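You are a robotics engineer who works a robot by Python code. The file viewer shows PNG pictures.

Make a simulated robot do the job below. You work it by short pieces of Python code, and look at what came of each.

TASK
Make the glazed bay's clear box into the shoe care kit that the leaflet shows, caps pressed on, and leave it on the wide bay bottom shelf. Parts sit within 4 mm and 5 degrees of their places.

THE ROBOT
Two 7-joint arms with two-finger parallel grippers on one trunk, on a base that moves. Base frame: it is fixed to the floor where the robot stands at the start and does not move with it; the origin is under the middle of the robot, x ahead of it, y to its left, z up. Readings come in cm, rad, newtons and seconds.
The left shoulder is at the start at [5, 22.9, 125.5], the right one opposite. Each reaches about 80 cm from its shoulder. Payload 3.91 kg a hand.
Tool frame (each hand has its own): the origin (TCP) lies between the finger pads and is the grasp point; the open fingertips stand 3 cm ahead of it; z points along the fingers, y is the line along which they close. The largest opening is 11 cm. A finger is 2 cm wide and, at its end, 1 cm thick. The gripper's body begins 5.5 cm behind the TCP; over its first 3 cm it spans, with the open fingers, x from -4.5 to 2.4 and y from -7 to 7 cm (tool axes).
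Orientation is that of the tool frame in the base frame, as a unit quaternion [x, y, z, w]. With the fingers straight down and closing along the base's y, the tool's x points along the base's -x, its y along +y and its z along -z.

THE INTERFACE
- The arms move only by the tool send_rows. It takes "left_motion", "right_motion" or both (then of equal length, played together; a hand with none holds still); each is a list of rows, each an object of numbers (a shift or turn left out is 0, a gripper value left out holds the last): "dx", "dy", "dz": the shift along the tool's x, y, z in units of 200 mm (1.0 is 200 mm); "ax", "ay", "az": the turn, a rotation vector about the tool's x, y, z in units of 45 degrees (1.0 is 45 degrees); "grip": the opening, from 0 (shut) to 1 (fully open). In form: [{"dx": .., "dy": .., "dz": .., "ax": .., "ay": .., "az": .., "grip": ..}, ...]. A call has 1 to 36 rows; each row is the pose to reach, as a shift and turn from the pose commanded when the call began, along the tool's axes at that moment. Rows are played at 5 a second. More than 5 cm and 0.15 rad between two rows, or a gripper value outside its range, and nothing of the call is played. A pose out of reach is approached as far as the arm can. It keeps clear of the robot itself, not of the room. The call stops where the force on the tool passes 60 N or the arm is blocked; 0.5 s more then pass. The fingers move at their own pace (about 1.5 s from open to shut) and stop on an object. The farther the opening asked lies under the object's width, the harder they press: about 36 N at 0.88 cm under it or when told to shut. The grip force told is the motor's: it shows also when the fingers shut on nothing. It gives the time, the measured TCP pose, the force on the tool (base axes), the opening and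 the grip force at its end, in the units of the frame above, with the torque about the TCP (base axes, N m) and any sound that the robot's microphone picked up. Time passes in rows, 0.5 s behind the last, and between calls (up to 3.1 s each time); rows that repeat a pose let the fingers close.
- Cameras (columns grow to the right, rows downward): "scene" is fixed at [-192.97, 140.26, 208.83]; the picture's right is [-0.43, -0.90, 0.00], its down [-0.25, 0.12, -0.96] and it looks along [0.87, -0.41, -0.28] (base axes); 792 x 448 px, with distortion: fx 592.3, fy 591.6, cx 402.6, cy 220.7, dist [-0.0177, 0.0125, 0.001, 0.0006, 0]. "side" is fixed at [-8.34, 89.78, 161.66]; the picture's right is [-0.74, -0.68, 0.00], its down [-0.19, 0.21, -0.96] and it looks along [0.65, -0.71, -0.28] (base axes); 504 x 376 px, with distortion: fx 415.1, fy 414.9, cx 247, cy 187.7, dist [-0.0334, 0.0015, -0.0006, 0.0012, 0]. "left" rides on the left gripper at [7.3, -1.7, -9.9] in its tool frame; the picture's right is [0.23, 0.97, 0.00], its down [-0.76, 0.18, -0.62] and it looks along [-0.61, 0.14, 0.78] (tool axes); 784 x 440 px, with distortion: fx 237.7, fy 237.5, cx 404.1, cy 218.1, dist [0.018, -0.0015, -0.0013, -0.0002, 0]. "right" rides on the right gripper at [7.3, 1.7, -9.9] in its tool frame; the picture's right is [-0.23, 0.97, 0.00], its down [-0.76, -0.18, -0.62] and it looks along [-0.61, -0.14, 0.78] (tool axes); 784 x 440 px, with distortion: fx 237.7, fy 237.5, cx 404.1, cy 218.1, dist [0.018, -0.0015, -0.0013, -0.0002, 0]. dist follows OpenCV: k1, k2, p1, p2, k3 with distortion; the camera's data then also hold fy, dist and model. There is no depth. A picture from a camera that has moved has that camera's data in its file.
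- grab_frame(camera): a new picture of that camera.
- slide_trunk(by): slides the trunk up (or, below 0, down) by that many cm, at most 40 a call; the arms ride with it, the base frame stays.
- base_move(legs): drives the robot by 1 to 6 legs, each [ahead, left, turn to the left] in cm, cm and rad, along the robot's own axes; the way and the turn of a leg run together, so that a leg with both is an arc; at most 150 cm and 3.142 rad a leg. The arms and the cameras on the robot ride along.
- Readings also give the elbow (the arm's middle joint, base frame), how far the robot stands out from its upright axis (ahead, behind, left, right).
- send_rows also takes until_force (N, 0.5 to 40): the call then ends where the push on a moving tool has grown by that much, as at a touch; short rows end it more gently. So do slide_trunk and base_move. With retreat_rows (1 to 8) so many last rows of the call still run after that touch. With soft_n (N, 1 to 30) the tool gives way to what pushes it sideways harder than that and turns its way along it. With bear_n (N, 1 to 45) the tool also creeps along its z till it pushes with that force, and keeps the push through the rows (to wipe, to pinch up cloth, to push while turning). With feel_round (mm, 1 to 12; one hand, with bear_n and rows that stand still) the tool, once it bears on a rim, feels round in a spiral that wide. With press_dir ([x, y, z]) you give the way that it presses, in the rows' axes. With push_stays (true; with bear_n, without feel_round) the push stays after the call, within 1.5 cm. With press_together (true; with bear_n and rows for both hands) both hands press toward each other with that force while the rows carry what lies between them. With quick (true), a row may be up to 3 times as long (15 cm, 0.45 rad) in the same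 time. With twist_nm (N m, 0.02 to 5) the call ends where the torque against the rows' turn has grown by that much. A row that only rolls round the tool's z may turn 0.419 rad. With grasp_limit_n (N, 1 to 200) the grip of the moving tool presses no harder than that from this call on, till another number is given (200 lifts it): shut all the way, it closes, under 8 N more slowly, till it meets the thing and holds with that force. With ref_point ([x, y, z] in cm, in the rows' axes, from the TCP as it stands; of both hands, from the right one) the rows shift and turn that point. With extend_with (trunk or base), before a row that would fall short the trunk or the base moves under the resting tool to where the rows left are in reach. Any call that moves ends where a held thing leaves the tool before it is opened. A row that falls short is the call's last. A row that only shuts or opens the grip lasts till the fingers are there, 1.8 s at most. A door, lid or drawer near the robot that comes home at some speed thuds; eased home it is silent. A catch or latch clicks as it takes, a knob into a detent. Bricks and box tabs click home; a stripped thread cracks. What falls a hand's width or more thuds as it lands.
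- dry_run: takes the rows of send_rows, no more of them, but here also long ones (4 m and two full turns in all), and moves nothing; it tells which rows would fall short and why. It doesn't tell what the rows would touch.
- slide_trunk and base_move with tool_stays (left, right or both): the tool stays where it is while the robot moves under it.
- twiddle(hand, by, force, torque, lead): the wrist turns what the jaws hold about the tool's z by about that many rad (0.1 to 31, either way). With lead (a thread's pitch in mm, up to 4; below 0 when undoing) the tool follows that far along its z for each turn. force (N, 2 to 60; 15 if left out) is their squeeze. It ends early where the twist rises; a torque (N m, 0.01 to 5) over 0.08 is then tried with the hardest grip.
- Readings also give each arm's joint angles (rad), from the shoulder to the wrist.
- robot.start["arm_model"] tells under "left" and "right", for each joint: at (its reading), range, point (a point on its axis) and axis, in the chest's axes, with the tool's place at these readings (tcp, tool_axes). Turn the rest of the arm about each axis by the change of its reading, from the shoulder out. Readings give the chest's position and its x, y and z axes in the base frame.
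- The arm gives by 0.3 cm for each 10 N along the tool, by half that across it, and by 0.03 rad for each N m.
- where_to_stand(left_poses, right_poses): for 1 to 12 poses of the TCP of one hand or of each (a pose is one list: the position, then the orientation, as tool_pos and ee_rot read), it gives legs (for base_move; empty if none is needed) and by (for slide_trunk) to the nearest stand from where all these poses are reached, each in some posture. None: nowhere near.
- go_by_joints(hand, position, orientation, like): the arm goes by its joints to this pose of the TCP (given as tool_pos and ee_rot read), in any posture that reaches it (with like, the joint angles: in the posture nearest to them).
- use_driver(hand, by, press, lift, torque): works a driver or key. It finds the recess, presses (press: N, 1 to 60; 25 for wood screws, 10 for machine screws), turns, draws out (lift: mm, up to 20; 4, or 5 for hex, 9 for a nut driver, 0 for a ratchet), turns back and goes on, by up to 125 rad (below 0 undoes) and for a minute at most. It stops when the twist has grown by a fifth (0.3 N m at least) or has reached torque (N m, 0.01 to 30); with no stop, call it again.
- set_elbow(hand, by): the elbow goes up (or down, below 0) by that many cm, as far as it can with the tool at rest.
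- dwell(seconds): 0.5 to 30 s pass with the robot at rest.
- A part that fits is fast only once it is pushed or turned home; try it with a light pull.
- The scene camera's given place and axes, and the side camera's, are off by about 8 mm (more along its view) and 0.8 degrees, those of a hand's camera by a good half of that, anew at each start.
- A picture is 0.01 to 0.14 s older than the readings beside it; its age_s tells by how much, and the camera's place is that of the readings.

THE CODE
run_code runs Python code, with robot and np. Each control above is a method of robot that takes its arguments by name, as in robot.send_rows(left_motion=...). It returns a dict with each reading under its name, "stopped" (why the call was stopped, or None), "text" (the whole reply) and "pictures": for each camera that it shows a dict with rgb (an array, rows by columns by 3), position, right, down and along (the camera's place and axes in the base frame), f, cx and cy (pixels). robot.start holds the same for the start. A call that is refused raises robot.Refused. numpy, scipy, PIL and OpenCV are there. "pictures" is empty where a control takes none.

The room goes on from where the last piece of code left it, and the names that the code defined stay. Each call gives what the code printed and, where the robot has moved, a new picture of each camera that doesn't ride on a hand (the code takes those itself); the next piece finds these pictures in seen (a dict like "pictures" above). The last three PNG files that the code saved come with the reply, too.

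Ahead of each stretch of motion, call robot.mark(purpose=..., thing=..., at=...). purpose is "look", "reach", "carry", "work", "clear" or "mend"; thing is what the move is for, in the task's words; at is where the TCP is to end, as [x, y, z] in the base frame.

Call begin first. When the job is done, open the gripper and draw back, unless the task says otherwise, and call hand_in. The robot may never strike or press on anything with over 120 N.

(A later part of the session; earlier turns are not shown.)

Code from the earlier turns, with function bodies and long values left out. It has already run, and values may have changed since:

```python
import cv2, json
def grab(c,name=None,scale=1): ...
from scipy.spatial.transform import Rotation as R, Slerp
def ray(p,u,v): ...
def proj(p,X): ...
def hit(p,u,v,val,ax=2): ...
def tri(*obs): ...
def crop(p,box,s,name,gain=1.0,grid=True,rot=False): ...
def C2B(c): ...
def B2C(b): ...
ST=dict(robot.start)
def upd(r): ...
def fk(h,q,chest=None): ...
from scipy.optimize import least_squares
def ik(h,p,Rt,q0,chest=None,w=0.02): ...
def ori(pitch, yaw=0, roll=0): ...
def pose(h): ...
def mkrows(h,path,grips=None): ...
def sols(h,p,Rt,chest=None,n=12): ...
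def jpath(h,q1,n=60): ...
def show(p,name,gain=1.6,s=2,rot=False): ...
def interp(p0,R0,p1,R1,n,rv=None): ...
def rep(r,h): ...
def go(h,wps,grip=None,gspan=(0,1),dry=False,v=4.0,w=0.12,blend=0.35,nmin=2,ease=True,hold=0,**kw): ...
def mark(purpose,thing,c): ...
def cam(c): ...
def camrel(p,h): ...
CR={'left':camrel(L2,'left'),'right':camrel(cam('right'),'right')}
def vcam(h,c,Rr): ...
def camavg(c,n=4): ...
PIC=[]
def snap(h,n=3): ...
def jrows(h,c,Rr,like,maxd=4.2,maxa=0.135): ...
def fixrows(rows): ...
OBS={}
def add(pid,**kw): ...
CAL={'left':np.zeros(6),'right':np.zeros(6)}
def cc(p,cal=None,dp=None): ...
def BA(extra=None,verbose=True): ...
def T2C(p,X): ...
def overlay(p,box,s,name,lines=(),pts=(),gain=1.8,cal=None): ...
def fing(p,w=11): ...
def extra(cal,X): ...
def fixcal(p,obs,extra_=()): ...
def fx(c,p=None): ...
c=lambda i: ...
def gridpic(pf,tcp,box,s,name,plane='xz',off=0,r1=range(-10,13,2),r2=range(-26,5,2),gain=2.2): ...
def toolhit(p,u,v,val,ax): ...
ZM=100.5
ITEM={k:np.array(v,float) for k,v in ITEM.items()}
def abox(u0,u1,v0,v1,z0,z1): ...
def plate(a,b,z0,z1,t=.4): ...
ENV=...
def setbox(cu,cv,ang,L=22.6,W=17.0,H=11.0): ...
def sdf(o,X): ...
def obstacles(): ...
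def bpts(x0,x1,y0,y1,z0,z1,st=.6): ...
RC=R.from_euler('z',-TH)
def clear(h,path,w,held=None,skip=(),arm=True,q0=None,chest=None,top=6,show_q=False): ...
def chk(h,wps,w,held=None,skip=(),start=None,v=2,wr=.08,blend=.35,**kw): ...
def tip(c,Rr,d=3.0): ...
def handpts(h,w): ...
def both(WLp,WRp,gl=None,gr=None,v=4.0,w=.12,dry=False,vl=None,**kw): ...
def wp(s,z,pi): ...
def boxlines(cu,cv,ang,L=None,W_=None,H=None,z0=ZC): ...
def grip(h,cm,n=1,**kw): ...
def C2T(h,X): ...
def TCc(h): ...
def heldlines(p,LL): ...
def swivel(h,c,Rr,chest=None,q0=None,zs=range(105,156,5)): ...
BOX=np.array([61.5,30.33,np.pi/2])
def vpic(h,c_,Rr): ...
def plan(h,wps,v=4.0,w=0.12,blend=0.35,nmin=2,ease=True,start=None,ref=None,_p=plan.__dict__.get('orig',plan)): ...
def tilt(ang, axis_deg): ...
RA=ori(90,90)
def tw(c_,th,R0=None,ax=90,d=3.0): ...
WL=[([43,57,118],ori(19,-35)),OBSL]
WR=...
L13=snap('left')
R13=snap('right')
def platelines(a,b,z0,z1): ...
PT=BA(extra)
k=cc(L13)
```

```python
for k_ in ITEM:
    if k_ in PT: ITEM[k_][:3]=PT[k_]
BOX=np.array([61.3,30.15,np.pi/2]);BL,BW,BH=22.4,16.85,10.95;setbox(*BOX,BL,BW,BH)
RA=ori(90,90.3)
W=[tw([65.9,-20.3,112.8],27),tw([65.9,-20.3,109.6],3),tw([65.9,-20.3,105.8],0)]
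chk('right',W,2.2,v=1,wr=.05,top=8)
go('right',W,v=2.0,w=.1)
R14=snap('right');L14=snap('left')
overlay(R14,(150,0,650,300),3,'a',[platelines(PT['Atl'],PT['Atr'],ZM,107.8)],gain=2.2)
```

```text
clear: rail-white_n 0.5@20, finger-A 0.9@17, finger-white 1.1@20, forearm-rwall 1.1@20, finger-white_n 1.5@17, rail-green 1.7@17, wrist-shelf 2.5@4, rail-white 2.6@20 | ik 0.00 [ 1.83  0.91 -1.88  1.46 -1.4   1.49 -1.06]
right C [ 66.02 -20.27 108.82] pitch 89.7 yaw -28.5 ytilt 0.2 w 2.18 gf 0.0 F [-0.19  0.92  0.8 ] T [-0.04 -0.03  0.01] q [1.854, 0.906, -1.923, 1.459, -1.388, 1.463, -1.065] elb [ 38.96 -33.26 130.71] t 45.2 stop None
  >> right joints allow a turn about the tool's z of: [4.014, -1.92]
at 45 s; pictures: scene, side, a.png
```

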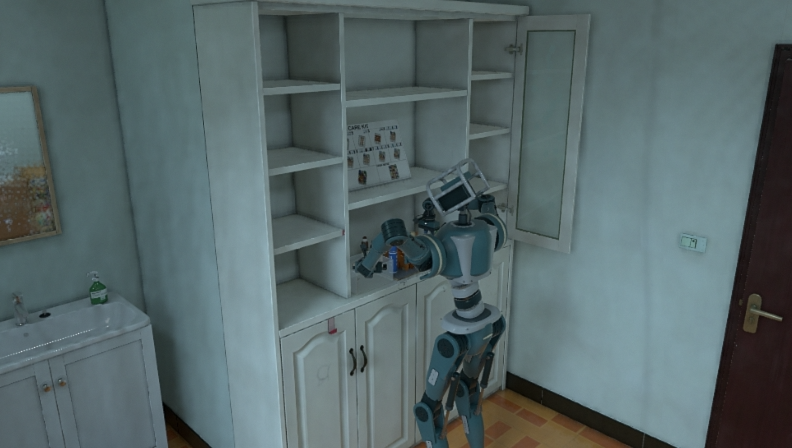

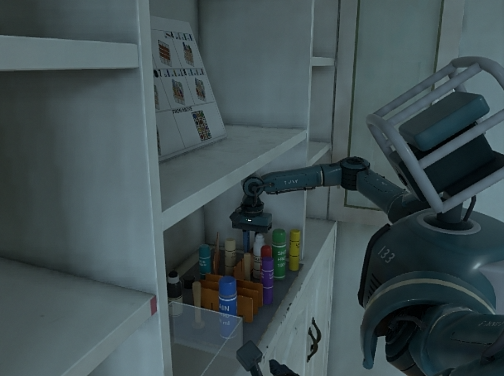

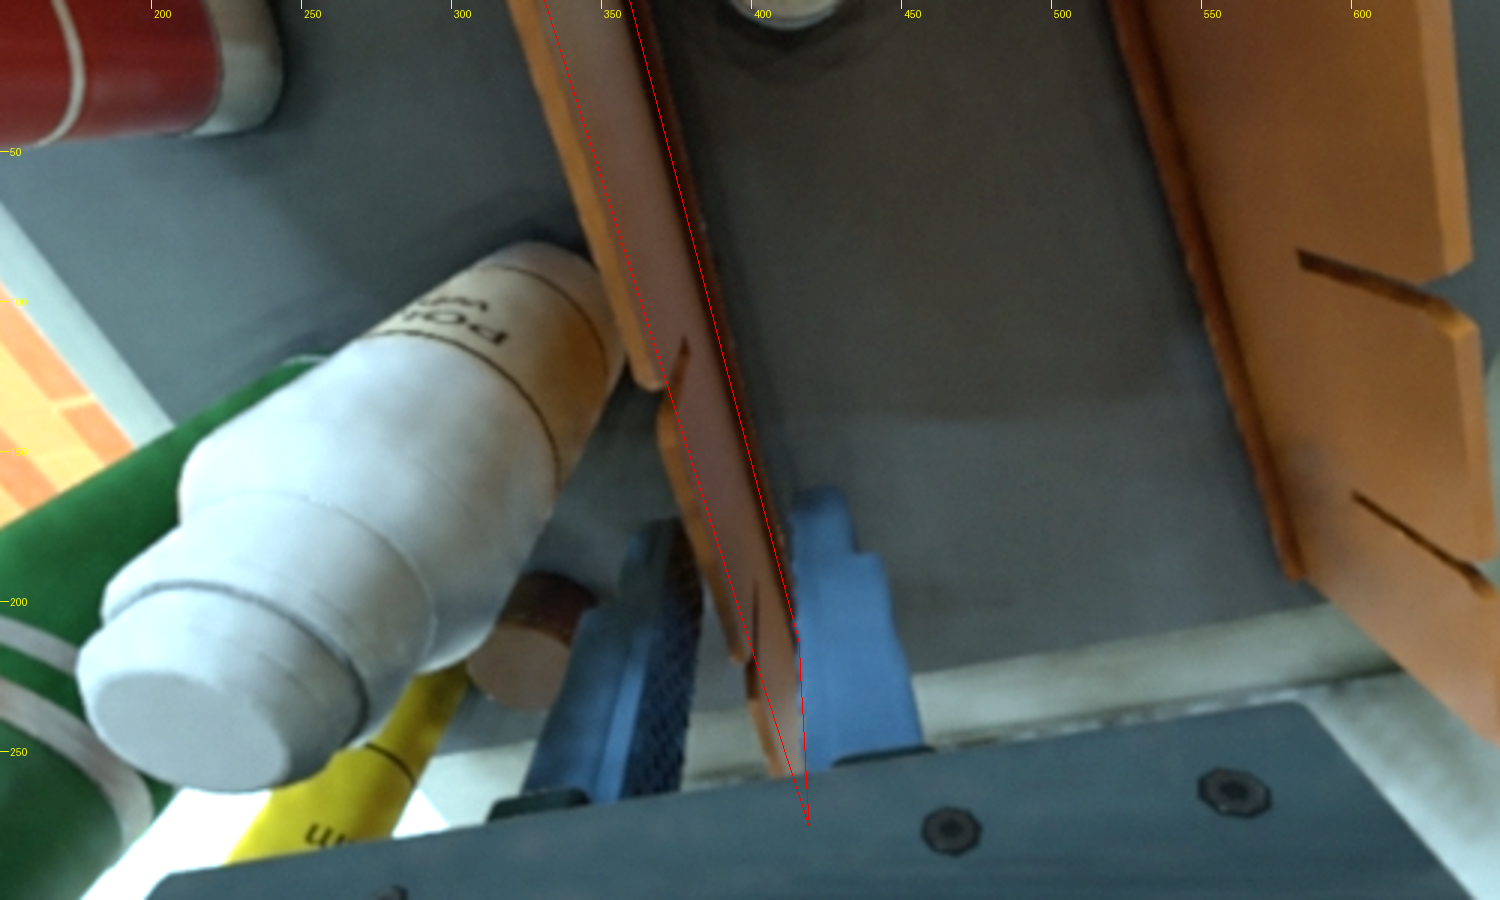

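```python
k=cc(R14)
for uv in [(323,0),(365,124),(373,143),(395,217),(399,235)]: print(hit(k,*uv,107.8))
print('slot2',tri((k,369.5,134),(cc(R13),310.9,112.5)))
print('slot3',tri((k,397,226),(cc(R13),338.5,173.1),(c(8),433.2,140.7)))
print('Bslot2',tri((k,637,96.5),(cc(R13),406.5,83.1),(c(8),403.2,97)))
print('white',tri((k,214,242),(cc(R13),302.5,134.5)),'capB',tri((k,322,222),(c(3),355.9,233.9)))
```

```text
[ 65.59 -12.01 107.8 ]
[ 65.63 -16.13 107.8 ]
[ 65.72 -17.03 107.8 ]
[ 65.61 -21.56 107.8 ]
[ 65.5  -23.01 107.8 ]
slot2 (array([ 65.8 , -16.49, 108.27]), array([0.04, 0.04]))
slot3 (array([ 65.72, -21.9 , 108.3 ]), array([0.06, 0.07, 0.03]))
Bslot2 (array([ 76.66, -17.52, 108.14]), array([0.06, 0.07, 0.04]))
white (array([ 62.33, -16.36, 114.25]), array([0.02, 0.02])) capB (array([ 58.58, -23.92, 103.52]), array([0.08, 0.08]))
at 45 s; pictures: none, as the robot has not moved
```

```python
go('right',[([65.73,-20.3,108.8],ori(90,90))],grip=0,nmin=2,hold=2)
R15=snap('right')
k=cc(R15)
overlay(R15,(150,0,650,300),3,'a',[platelines([65.73,-5.7],[65.73,-27.3],ZM,108.1),[[65.73,-16.5,108.1],[65.73,-16.5,104.3]]],gain=2.2)
```

```text
right C [ 65.6  -20.3  108.75] pitch 89.8 yaw 80.0 ytilt 0.0 w 0.21 gf 35.5 F [ 0.75 -1.13 -1.  ] T [-0.05 -0.02  0.01] q [1.855, 0.918, -1.922, 1.475, -1.384, 1.466, -1.061] elb [ 38.72 -33.39 130.18] t 46.1 stop None
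  >> right joints allow a turn about the tool's z of: [4.014, -1.92]
at 46 s; pictures: scene, side, a.png
```

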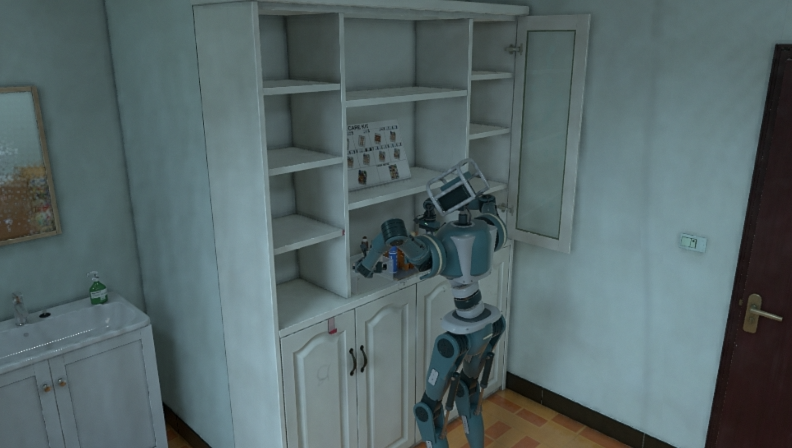

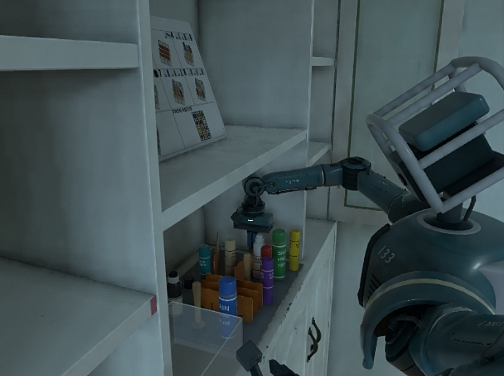

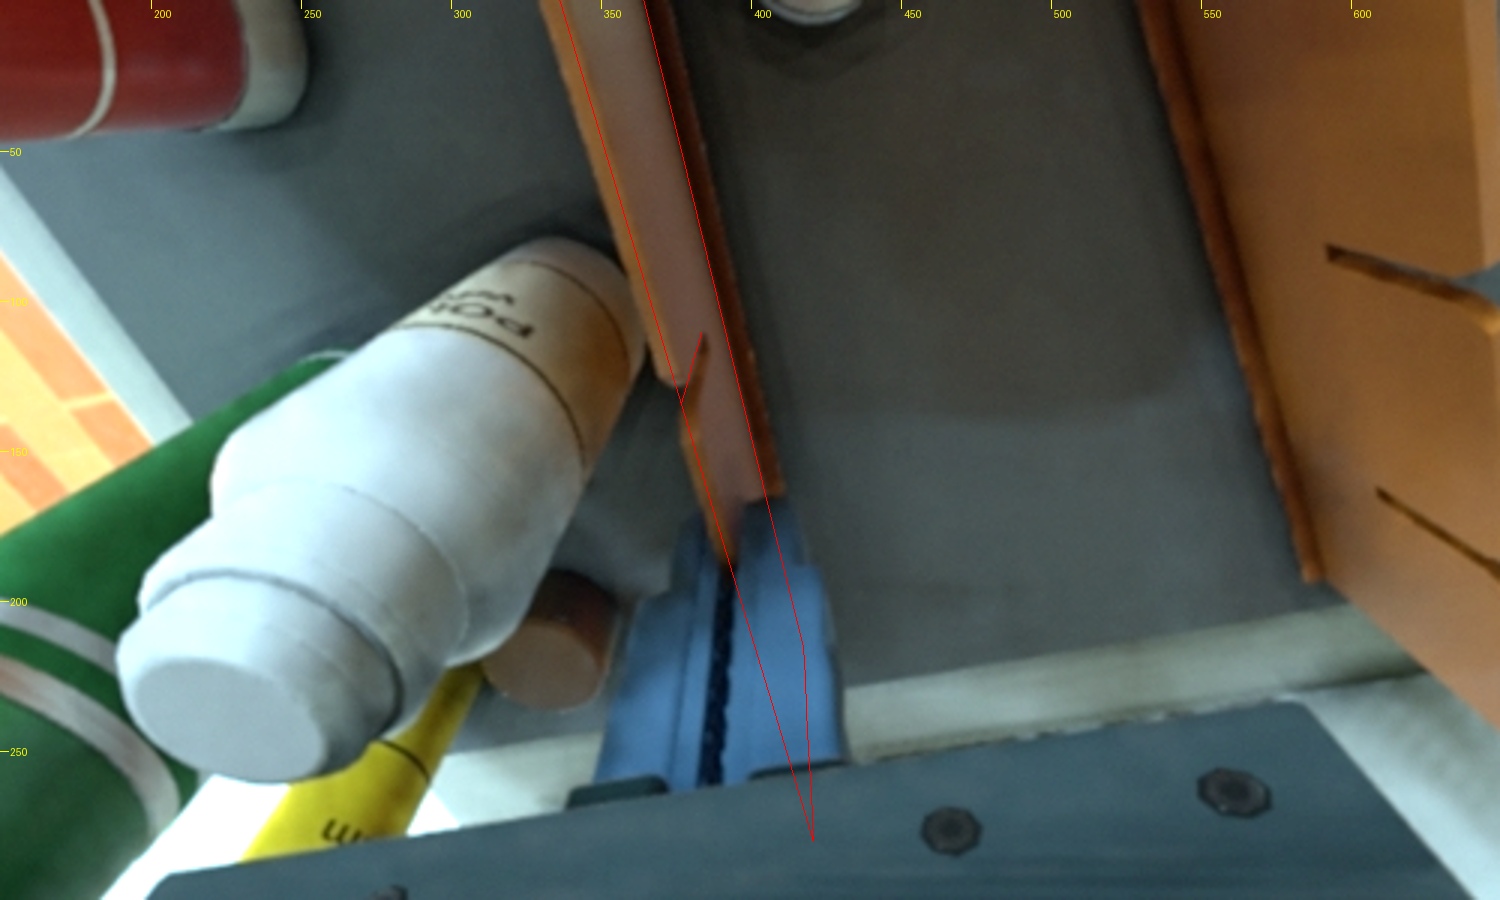

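```python
def rawpose(h): return np.array(ST[h+'_tool_pos'],float),R.from_quat(ST[h+'_ee_rot'])
EST={'left':rawpose('left'),'right':(C2B([65.63,-20.3,108.77]),ori(90,90))}
def pose(h): return EST[h]
def fuse(h,tgt,g=0.3):
    pm,Rm=rawpose(h)
    if tgt is None or np.linalg.norm(pm-tgt[0])>.45: EST[h]=(pm,Rm);print('  (pose taken from the reading)');return
    EST[h]=(tgt[0]+g*(pm-tgt[0]),tgt[1]*R.from_rotvec(g*(tgt[1].inv()*Rm).as_rotvec()))
def rep(r,h):
    p,Rr=pose(h);M=(RC*Rr).as_matrix()
    print(h,'C',B2C(p),'read',B2C(rawpose(h)[0]),'z',M[:,2],'y',M[:,1],'w',ST[h+'_width'],'gf',ST[h+'_grip_force'],'F',B2C(ST[h+'_force']),'T',B2C(ST[h+'_ft_torque']),'\n   q',np.array(ST[h+'_joint angles']),'elb',B2C(ST[h+'_elbow']),'t',ST['t'])
    ex=[l for l in r['text'].split('\n') if not l.startswith(('t:','left_','right_','trunk travel','robot x','stands out','chest','left joints allow','right joints allow'))]
    if ex: print('  >>',' | '.join(ex))
def snap(h,n=3):
    p=camavg(h,n);p['hand']=h;tp,tR=pose(h)
    p['position']=tp+tR.apply(CR[h][0]);p['right'],p['down'],p['along']=tR.apply(CR[h][1])
    p['tcp']=(tp,tR);PIC.append(p);p['id']=len(PIC)-1;return p
def go(h,wps,grip=None,gspan=(0,1),dry=False,v=4.0,w=0.12,blend=0.35,nmin=2,ease=True,hold=0,ref=None,pre=0,**kw):
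    path,ts,T=plan(h,[(C2B(a),b) for a,b in wps],v,w,blend,nmin,ease,ref=ref)
    path=[pose(h)]*pre+path+[path[-1]]*hold
    g=None
    if grip is not None:
        n=len(path);g=[grip/11 if (i+1)/n>=gspan[0] else None for i in range(n)]
    rows=fixrows(mkrows(h,path,g))
    if dry:
        print(len(rows),robot.dry_run(**{h+'_motion':rows[:36]})['text']);return
    assert len(rows)<=36,len(rows)
    p0=pose(h)
    r=upd(robot.send_rows(**{h+'_motion':rows},**kw))
    if r['stopped']:
        P=[p0]+path;pm=rawpose(h)[0];cand=[(P[i][0]+(P[i+1][0]-P[i][0])*s,P[i+1][1]) for i in range(len(path)) for s in np.linspace(0,1,11)]
        fuse(h,min(cand,key=lambda x:np.linalg.norm(x[0]-pm)))
    elif 'bear_n' in kw or 'soft_n' in kw: fuse(h,None)
    else: fuse(h,path[-1])
    rep(r,h);return r
def chk(h,wps,w,held=None,skip=(),start=None,v=1.5,wr=.06,blend=.35,ref=None,**kw):
    st=(C2B(start[0]),start[1]) if start else None
    path,_,_=plan(h,[(C2B(a),b) for a,b in wps],v,wr,blend,start=st,ref=ref);return clear(h,path,w,held,skip,**kw)
def refC(h,ref): p,Rr=pose(h);return B2C(p+Rr.apply(ref))
def yawR(a): return R.from_euler('z',a,degrees=True)
refA=np.array([3.8,0,8.22]);LD=21.6;HD=7.55
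def longpts(ref): return np.concatenate([bpts(-LD/2,LD/2,-.13,.13,-HD,0),bpts(-LD/2,LD/2,-.5,.5,-.5,0)])+ref
def longlines(ref): return [np.array([[-LD/2,0,0],[LD/2,0,0],[LD/2,0,-HD],[-LD/2,0,-HD],[-LD/2,0,0]])+ref]+[np.array([[x,0,-HD],[x,0,-HD/2]])+ref for x in(-5.47,0,5.47)]
RA=ori(90,90)
def dv(c_,th,psi=0): return (np.array(c_,float),yawR(psi)*tilt(-th,90)*RA)
W=[dv([65.8,-16.5,104.5],0),dv([66.1,-16.5,108.7],23),dv([66.2,-16.5,112],36),dv([66.2,-16.3,117.5],50),dv([65,8,117.8],48),dv([64.05,27,117.5],46,8),dv([64.05,30.15,112.6],32,14)]
chk('right',W,.21,longpts(refA),skip=['A'],ref=refA,top=10)
go('right',W,ref=refA,dry=True,v=3,w=.1)
```

```text
clear: held-white_n 0.2@9, held-white 0.5@8, wrist-shelf 0.7@52, forearm-shelf 0.8@50, held-mat 0.8@0, held-beige 1.0@13, rail-white_n 1.1@0, forearm-rwall 1.2@0, held-counter 1.3@0, finger-white 1.4@7 | ik 0.00 [ 1.93 -0.03 -1.62  1.52 -1.75  1.39 -0.22]
29 every row is in reach
at 46 s; pictures: scene, side
```

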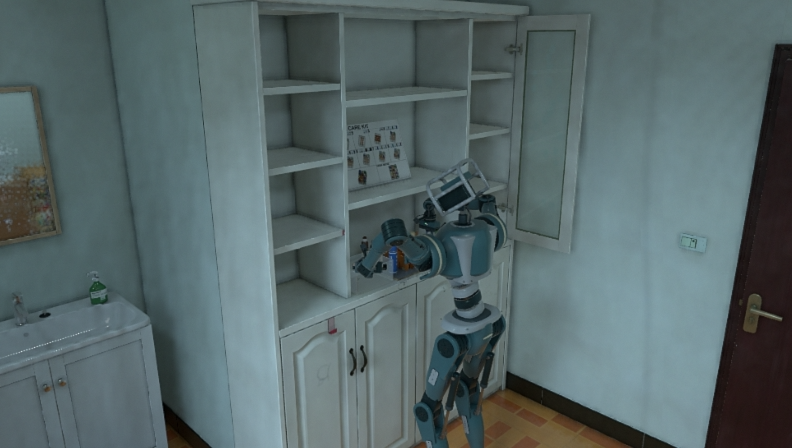

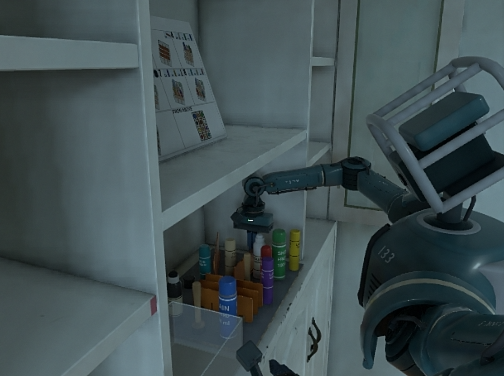

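```python
W=[dv([66.0,-16.5,105.3],0),dv([66.5,-16.5,108.7],19),dv([66.55,-16.5,112],35),dv([66.4,-16.3,117.5],50),dv([65,8,117.8],50),dv([64.05,27,117.3],48,8),dv([64.05,30.15,112.4],35,14)]
chk('right',W,.21,longpts(refA),skip=['A'],ref=refA,top=8)
mark('carry','first long divider',[64.05,26.35,108.5])
go('right',W[:4],ref=refA,v=1.6,w=.08)
del ENV['A']
R16=snap('right')
overlay(R16,(150,0,650,300),3,'a',heldlines(R16,longlines(refA)),gain=2.2)
```

```text
clear: held-beige 0.6@10, wrist-shelf 0.7@10, forearm-shelf 0.7@50, held-mat 0.8@0, held-white_n 0.8@10, held-white 1.0@0, rail-white_n 1.1@0, held-box1 1.2@52 | ik 0.00 [ 1.93 -0.02 -1.64  1.58 -1.82  1.37 -0.16]
right C [ 60.1  -20.15 122.81] read [ 60.1  -20.25 122.88] z [ 0.77  0.   -0.64] y [0.64 0.   0.77] w 0.21 gf 35.9 F [ 0.75 -0.28 -0.6 ] T [-0.01  0.01 -0.02] 
   q [ 2.07  1.44 -1.74  2.24 -1.95  1.2  -0.69] elb [ 24.58 -40.46 128.1 ] t 49.7
at 50 s; pictures: scene, side, a.png
```

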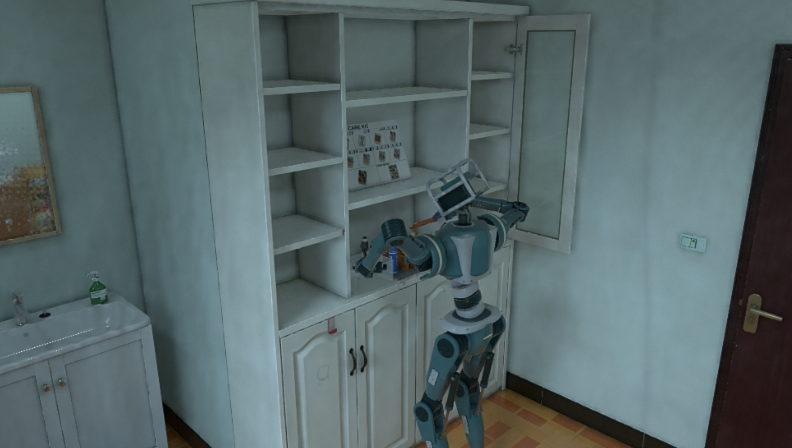

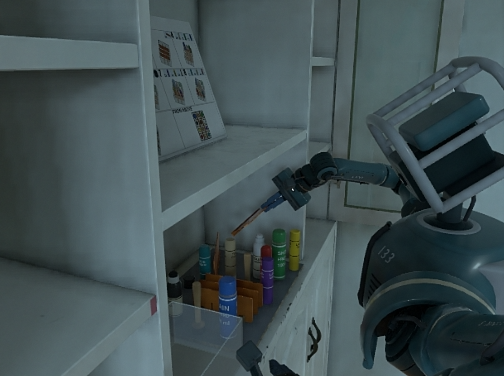

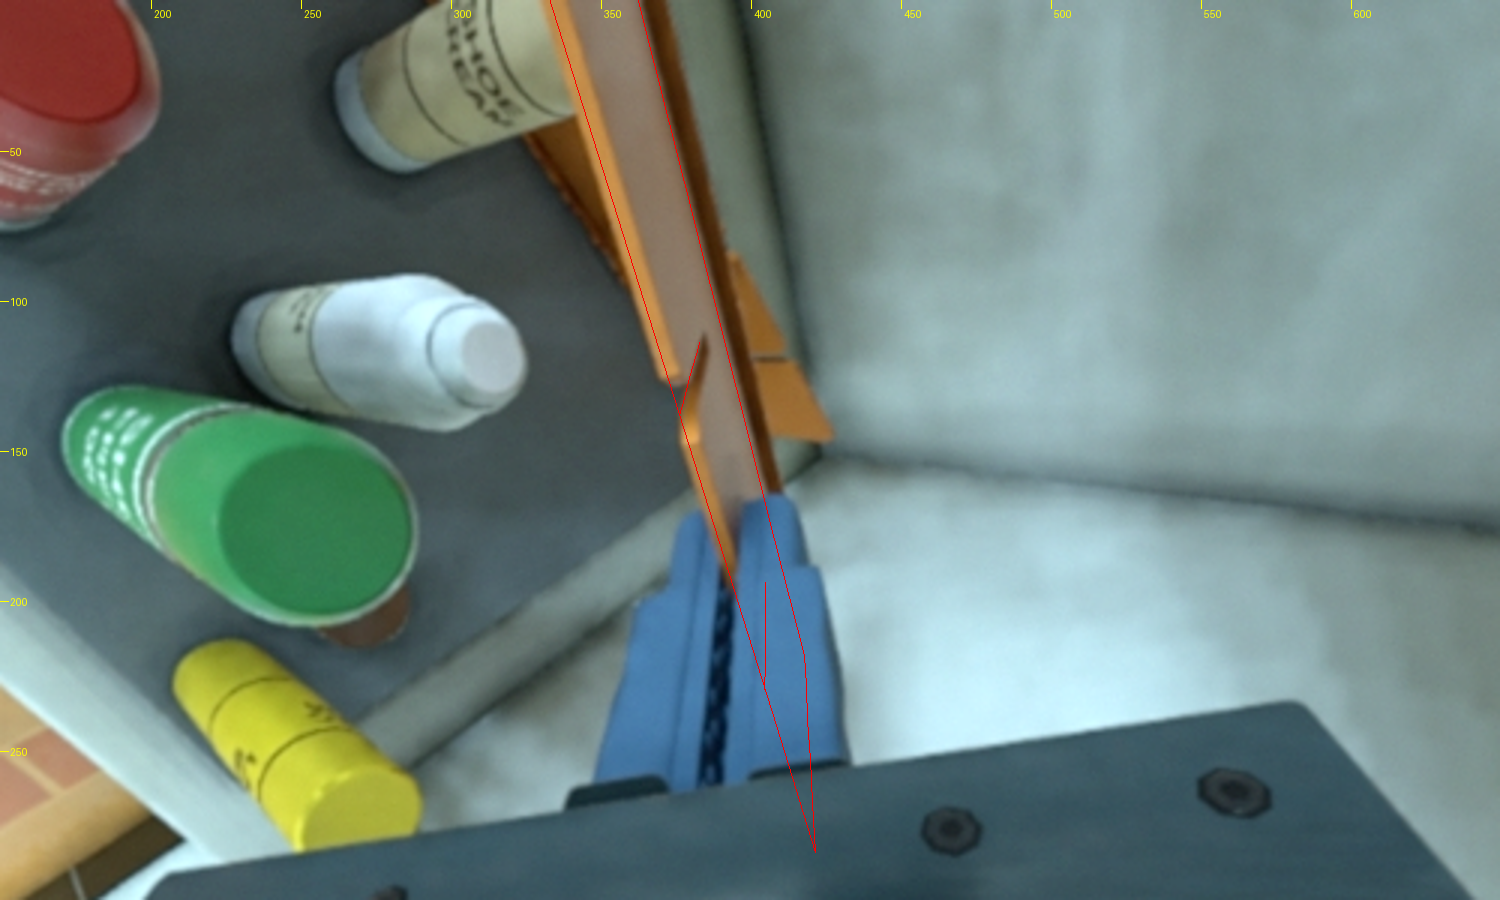

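```python
go('right',W[4:],ref=refA,v=3.5,w=.1)
R17=snap('right');L17=snap('left')
overlay(L17,(140,0,560,250),3.5,'a',boxlines(*BOX,22.1,16.55)+[(L_,(0,255,0)) for L_ in heldlines(R17,longlines(refA))],gain=1.8)
overlay(R17,(0,0,784,330),2,'b',boxlines(*BOX,22.1,16.55),gain=1.8)
```

```text
right C [ 60.35  25.3  119.12] read [ 60.26  25.26 119.09] z [ 0.56  0.14 -0.82] y [0.79 0.2  0.57] w 0.21 gf 36.3 F [ 0.09 -0.04 -0.1 ] T [ 0.    0.01 -0.02] 
   q [ 1.94 -0.02 -1.64  1.59 -1.81  1.36 -0.15] elb [ 48.    -7.42 136.5 ] t 53.6
at 54 s; pictures: scene, side, a.png, b.png
```

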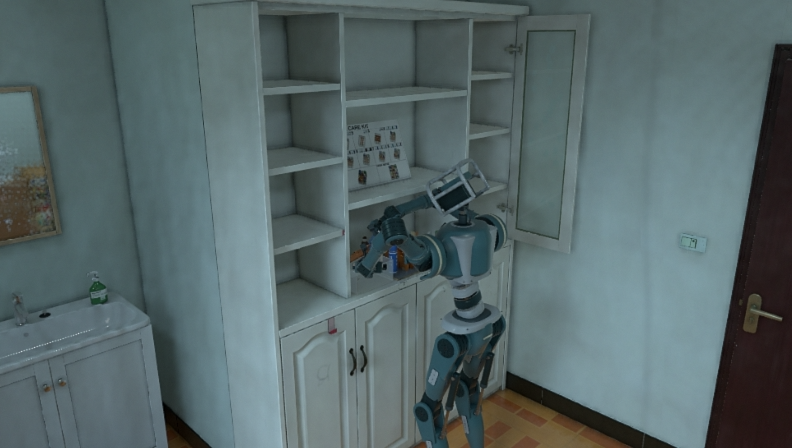

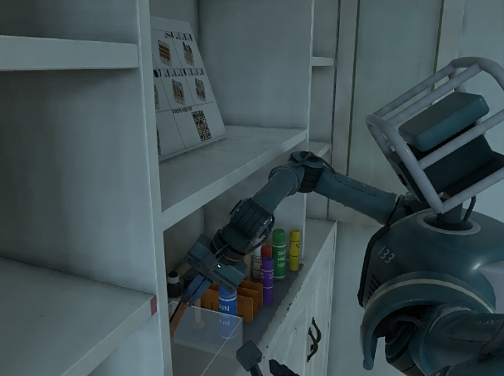

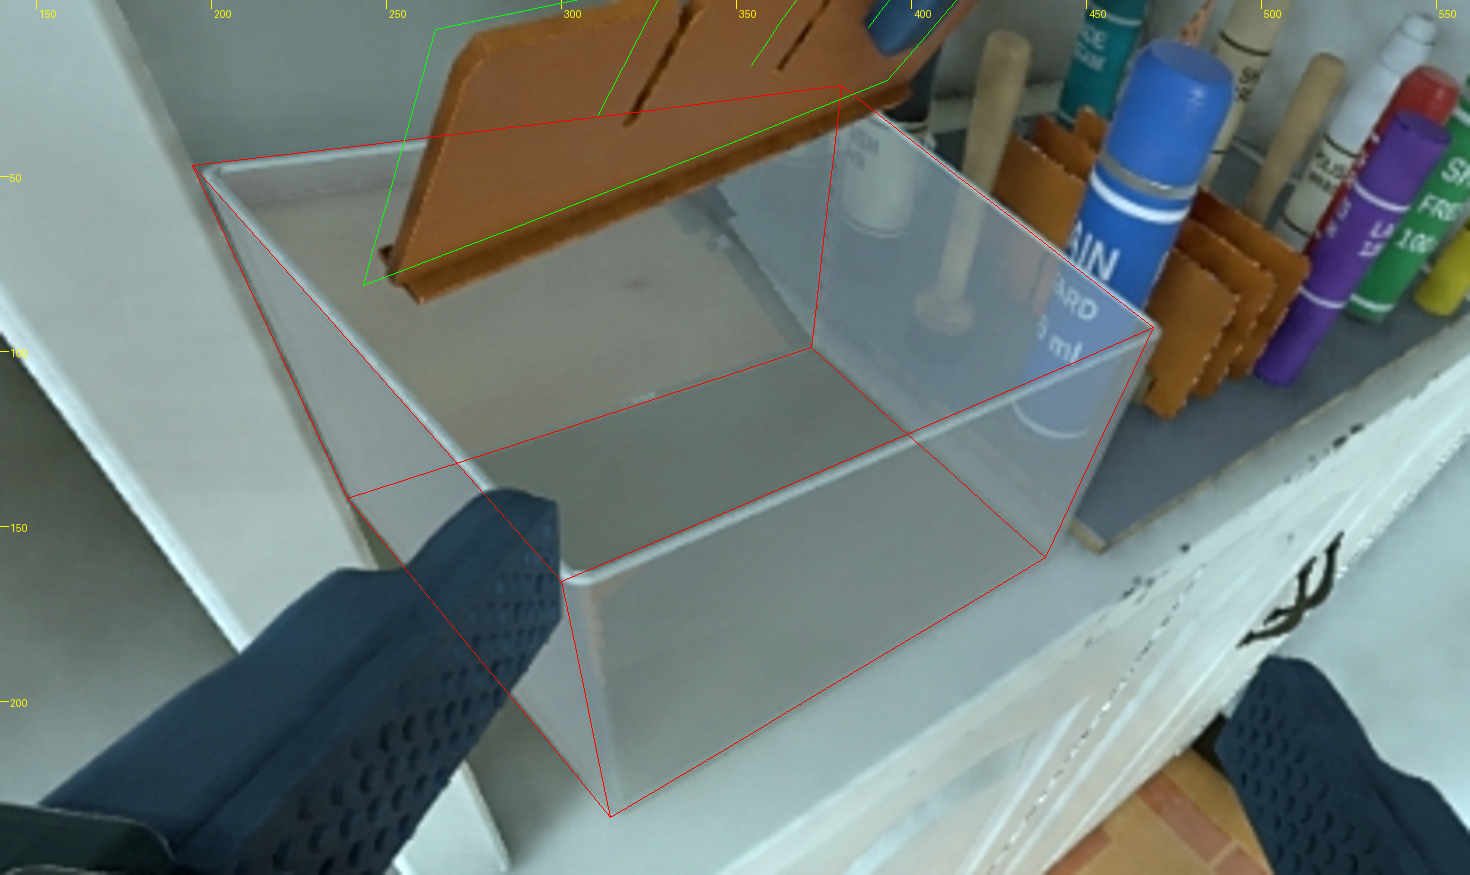

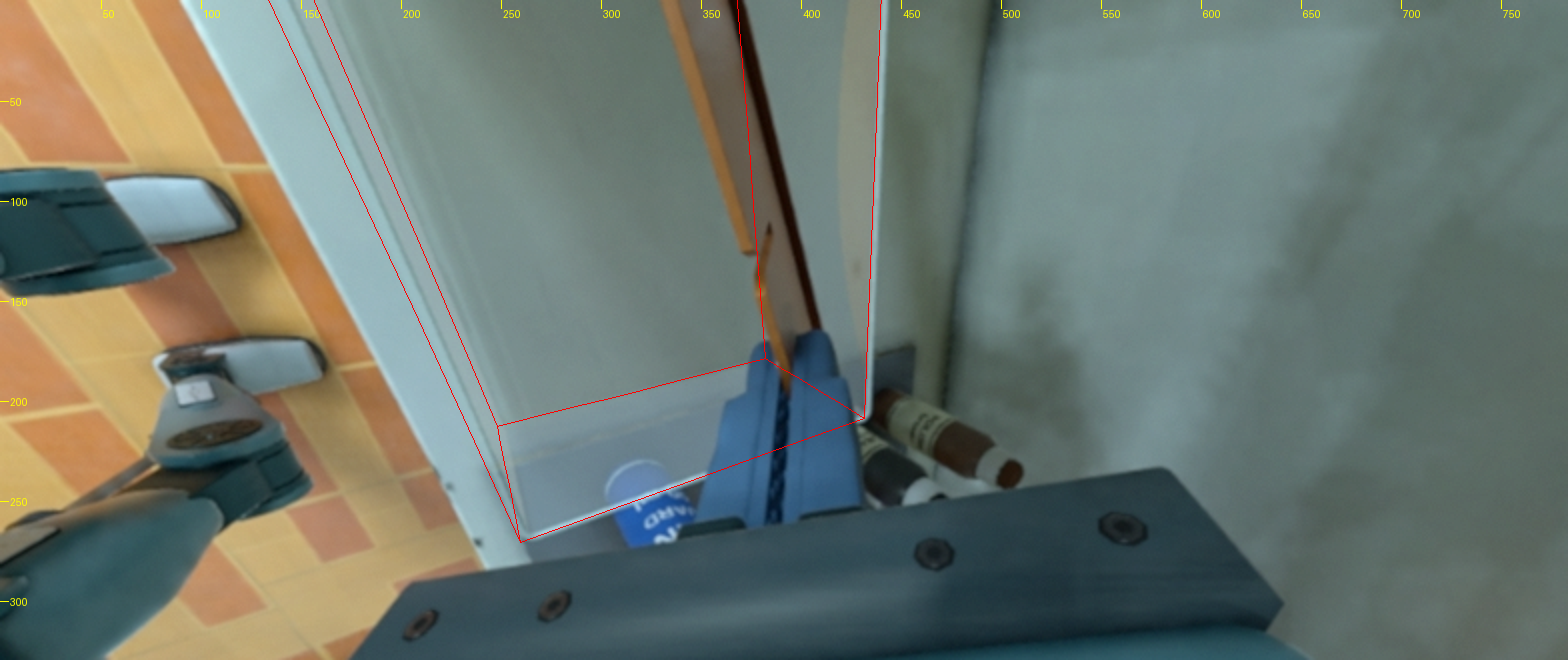

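```python
print(cc(L13)['position'],cc(L17)['position'],np.degrees((L13['tcp'][1].inv()*L17['tcp'][1]).as_rotvec()))
print(np.abs(L13['rgb'][100:250,450:600].astype(int)-L17['rgb'][100:250,450:600]).mean())
def refine(p,obs,sp=.12,sr=.004):
    X=np.array([a for a,b in obs]);U=np.array([b for a,b in obs])
    s=least_squares(lambda d:np.r_[((proj(cc(p,None,d),X)-U)/.5).ravel(),d/[sp,sp,sp,sr,sr,sr]],np.zeros(6),loss='soft_l1');d=s.x
    print('refine',d[:3],np.degrees(d[3:]),'rms',np.sqrt(np.mean((s.fun[:-6]*.5)**2)))
    tp,tR=p['tcp'];dR=R.from_rotvec(d[3:]);cp=p['position']+tR.apply(CAL[p['hand']][:3])
    tp=cp+d[:3]+dR.apply(tp-cp);tR=dR*tR;h=p['hand']
    p['tcp']=(tp,tR);p['position']=tp+tR.apply(CR[h][0]);p['right'],p['down'],p['along']=tR.apply(CR[h][1])
o16=[(PT[k],OBS[k][16]) for k in PT if 16 in OBS[k]]
refine(L17,o16)
overlay(L17,(220,0,440,110),6,'a',[(L_,(0,255,0)) for L_ in heldlines(R17,longlines(refA))]+fing(R17,.25),gain=2)
S=fx('side');overlay(S,(150,200,290,376),6,'b',[(L_,(0,255,0)) for L_ in heldlines(R17,longlines(refA))]+fing(R17,.25)+boxlines(*BOX,22.1,16.55),gain=2.2)
```

```text
[ 40.79  46.78 125.44] [ 40.67  46.59 125.43] [0. 0. 0.]
3.4084
refine [-0.04  0.2   0.02] [ 0.   -0.18 -0.15] rms 0.29735529401078475
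at 54 s; pictures: a.png, b.png
```

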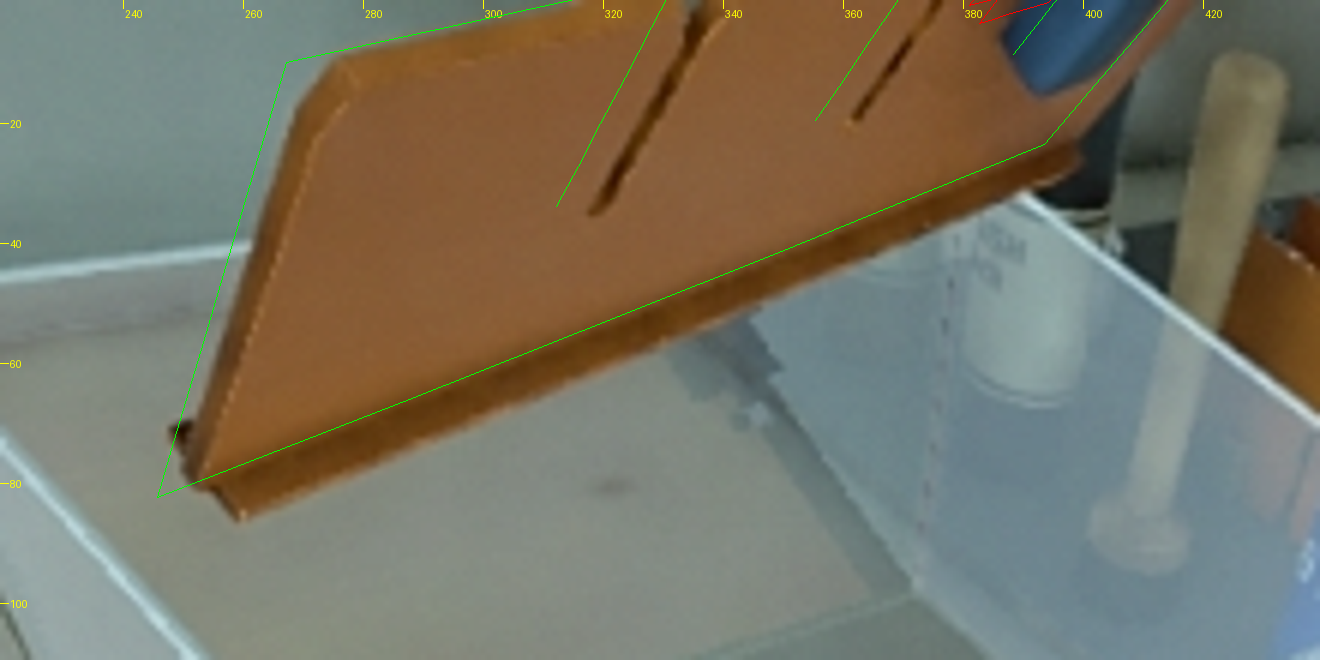

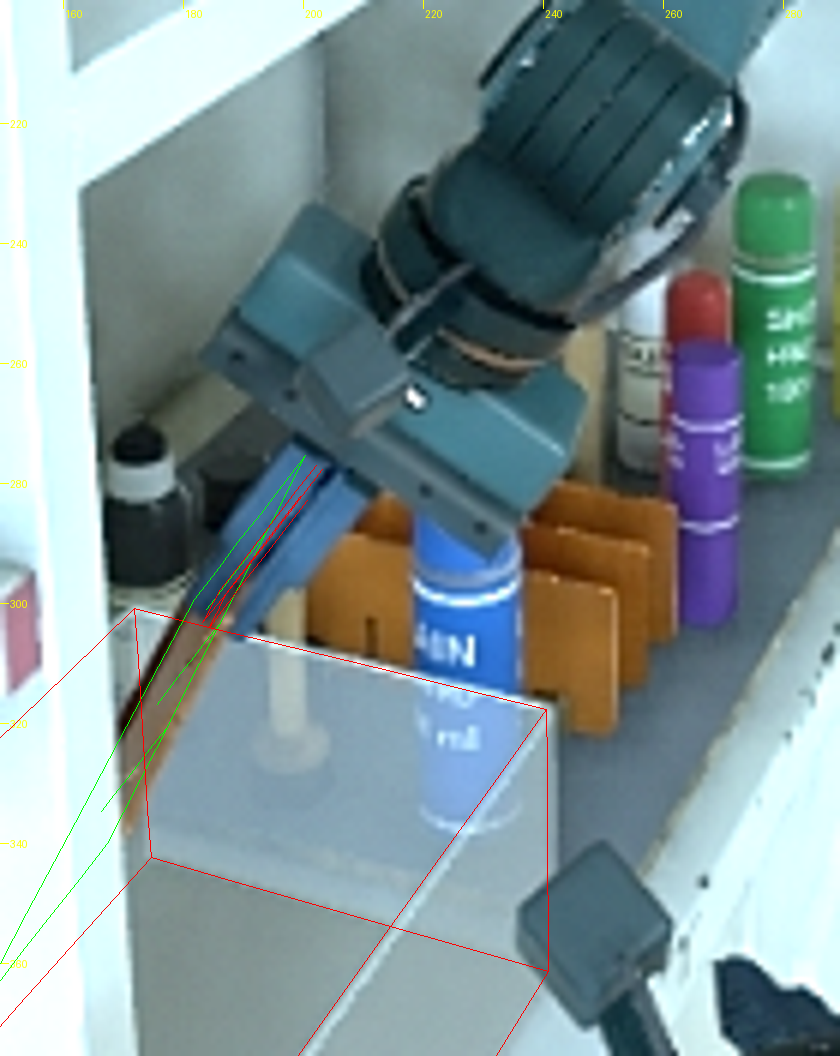

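```python
def ridge(p,a,b,n=12,half=5,sign=1,ch=None):
    """bright ridge points near the image segment a-b"""
    g=cv2.GaussianBlur(p['rgb'].astype(np.float32).mean(2) if ch is None else ch,(0,0),.7)*sign
    a=np.array(a,float);b=np.array(b,float);t=(b-a)/np.linalg.norm(b-a);nn=np.array([-t[1],t[0]]);out=[]
    ss=np.arange(-half,half+.01,.1)
    for s in np.linspace(0,1,n):
        c0=a+(b-a)*s;pr=0
        for l in(-2,-1,0,1,2):
            xy=(c0+l*t)[None]+ss[:,None]*nn
            pr=pr+cv2.remap(g,xy[:,:1].astype(np.float32),xy[:,1:].astype(np.float32),cv2.INTER_CUBIC)[:,0]
        out.append(c0+ss[np.argmax(pr)]*nn)
    return np.array(out)
rimL={'far':ridge(L13,(210,47),(340,30.5)),'right':ridge(L13,(388,31),(450,78),half=3),'near':ridge(L13,(315,162),(460,98.5),half=3),'left':ridge(L13,(206,57),(272,132),half=3)}
rimR={'far':ridge(R17,(441,5),(434,200),half=4),'right':ridge(R17,(270,264),(305,252.5),half=3),'near':ridge(R17,(140,10),(255,250),half=4)}
for H in (110.9,111.0):
  for nm,p_,rim in(('L',L17,rimL),('R',R17,rimR)):
    for k_,P_ in rim.items():
        X=np.array([hit(cc(p_),*uv,H) for uv in P_]);ax=0 if k_ in('far','near') else 1
        f=np.polyfit(X[:,1-ax]-BOX[1-ax],X[:,ax],1);print(H,nm,k_,'%.2f slope %.2f deg sd %.2f'%(f[1],np.degrees(f[0]),np.std(X[:,ax]-np.polyval(f,X[:,1-ax]-BOX[1-ax]))))
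def fdiv(x):
    du,dv_,dz,fw,t,hs,L=x
    P=np.array([[L/2,-t/2,-.2],[L/2,-fw,0],[L/2,fw,-.1],[5.47,-t/2,-hs],[0,-t/2,-hs],[-L/2,-fw,0]])+refA
    U=np.array([(253.3,79.2),(259.8,86.3),(247.5,71.2),(318.7,34.8),(361.7,19.8),(399.8,27.5)])
    return np.r_[((proj(cc(L17),T2C(R17,P)+[du,dv_,dz])-U)/.6).ravel(),du/.3,dv_/.3,dz/.2,(t-.45)/.1,(L-21.6)/.15]
s=least_squares(fdiv,[0,0,0,.7,.4,3.7,21.6]);print(s.x,s.fun)
```

```text
110.9 L far 69.62 slope 0.32 deg sd 0.01
110.9 L right 18.99 slope 0.27 deg sd 0.01
110.9 L near 52.95 slope -0.42 deg sd 0.13
110.9 L left 41.23 slope -0.04 deg sd 0.00
110.9 R far 69.79 slope -0.13 deg sd 0.01
110.9 R right 19.12 slope -0.10 deg sd 0.00
110.9 R near 53.17 slope 0.14 deg sd 0.01
111.0 L far 69.42 slope 0.32 deg sd 0.01
111.0 L right 19.18 slope 0.27 deg sd 0.01
111.0 L near 52.87 slope -0.42 deg sd 0.13
111.0 L left 41.27 slope -0.04 deg sd 0.00
111.0 R far 69.70 slope -0.13 deg sd 0.01
111.0 R right 19.19 slope -0.10 deg sd 0.00
111.0 R near 53.18 slope 0.14 deg sd 0.01
[-0.12 -0.51  0.19  0.6   0.26  3.62 21.52] [ 2.4   0.68 -1.32  0.71 -0.89 -0.16  0.67 -0.9  -1.33  0.44 -0.04 -0.81 -0.41 -1.72  0.93 -1.92 -0.55]
at 54 s; pictures: none, as the robot has not moved
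```

```python
BOX=np.array([61.45,30.2,np.pi/2]);setbox(*BOX,BL,BW,BH)
uR,uF=BOX[0]+2.73,BOX[0]-2.73
W=[dv([63.9,30.4,111.7],33,18),dv([63.9,30.4,109.3],26,18)]
q=chk('right',W,.21,longpts(refA),ref=refA,top=6)
W2=[dv([uR,30.35,106.5],12,6),dv([uR,30.35,104.5],0,0),dv([uR,30.35,101],0,0)]
chk('right',W2,.21,longpts(refA),ref=refA,top=6,q0=q,start=(W[-1][0]-(RC*W[-1][1]).apply(refA),W[-1][1]),show_q=True)
```

```text
clear: held-box3 0.3@4, held-box1 0.6@4, forearm-shelf 0.8@0, wrist-shelf 1.4@2, held-box2 1.9@4, flange-shelf 3.3@1 | ik 0.00 [ 1.86 -0.05 -1.63  1.43 -1.69  1.36 -0.37]
0 [ 1.86 -0.06 -1.63  1.4  -1.68  1.37 -0.37] 0.0 [ 48.51  -6.15 133.98]
1 [ 1.85 -0.08 -1.63  1.35 -1.64  1.4  -0.38] 0.0 [ 48.51  -5.43 133.65]
2 [ 1.84 -0.1  -1.63  1.29 -1.61  1.42 -0.38] 0.0 [ 48.48  -4.69 133.29]
3 [ 1.82 -0.13 -1.62  1.23 -1.59  1.45 -0.39] 0.0 [ 48.44  -3.93 132.91]
4 [ 1.81 -0.16 -1.62  1.17 -1.56  1.48 -0.39] 0.0 [ 48.37  -3.14 132.51]
5 [ 1.8  -0.18 -1.62  1.1  -1.53  1.5  -0.4 ] 0.0 [ 48.28  -2.36 132.07]
6 [ 1.78 -0.21 -1.62  1.03 -1.5   1.53 -0.42] 0.0 [ 48.18  -1.58 131.57]
7 [ 1.77 -0.23 -1.61  0.95 -1.48  1.56 -0.45] 0.0 [ 48.05  -0.77 131.03]
8 [ 1.75 -0.26 -1.6   0.87 -1.45  1.58 -0.48] 0.0 [ 47.86   0.11 130.48]
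9 [ 1.73 -0.3  -1.6   0.78 -1.43  1.61 -0.51] 0.0 [ 47.61   1.07 129.91]
10 [ 1.71 -0.31 -1.6   0.74 -1.43  1.62 -0.52] 0.0 [ 47.52   1.55 129.28]
11 [ 1.69 -0.31 -1.62  0.74 -1.44  1.6  -0.52] 0.0 [ 47.63   1.47 128.58]
12 [ 1.67 -0.31 -1.63  0.75 -1.44  1.58 -0.51] 0.0 [ 47.71   1.4  128.08]
13 [ 1.66 -0.31 -1.63  0.75 -1.45  1.57 -0.51] 0.0 [ 47.74   1.38 127.86]
  clear: held-box3 -0.1@8, held-box1 0.2@4, held-counter 1.0@13, forearm-shelf 1.1@1, wrist-shelf 1.5@0, held-box2 2.1@0 | ik 0.00 [ 1.66 -0.31 -1.63  0.75 -1.45  1.57 -0.51]
at 54 s; pictures: none, as the robot has not moved
```

```python
go('right',W,ref=refA,v=1.0,w=.06,until_force=4)
R18=snap('right');L18=camavg('left');L18={**L17,'rgb':L18['rgb']}
overlay(L18,(180,0,480,190),5,'a',[(L_,(0,255,0)) for L_ in heldlines(R18,longlines(refA))],gain=1.8)
overlay(R18,(0,0,784,330),2,'b',boxlines(*BOX,22.1,16.57),gain=1.8)
```

```text
right C [ 61.66  25.67 116.64] read [ 61.68  25.68 116.54] z [ 0.42  0.14 -0.9 ] y [0.85 0.28 0.44] w 0.21 gf 35.4 F [-0.39 -0.18 -0.6 ] T [-0.   -0.01 -0.02] 
   q [ 1.86 -0.04 -1.64  1.44 -1.7   1.36 -0.37] elb [ 48.65  -6.52 133.87] t 55.6
at 56 s; pictures: scene, side, a.png, b.png
```

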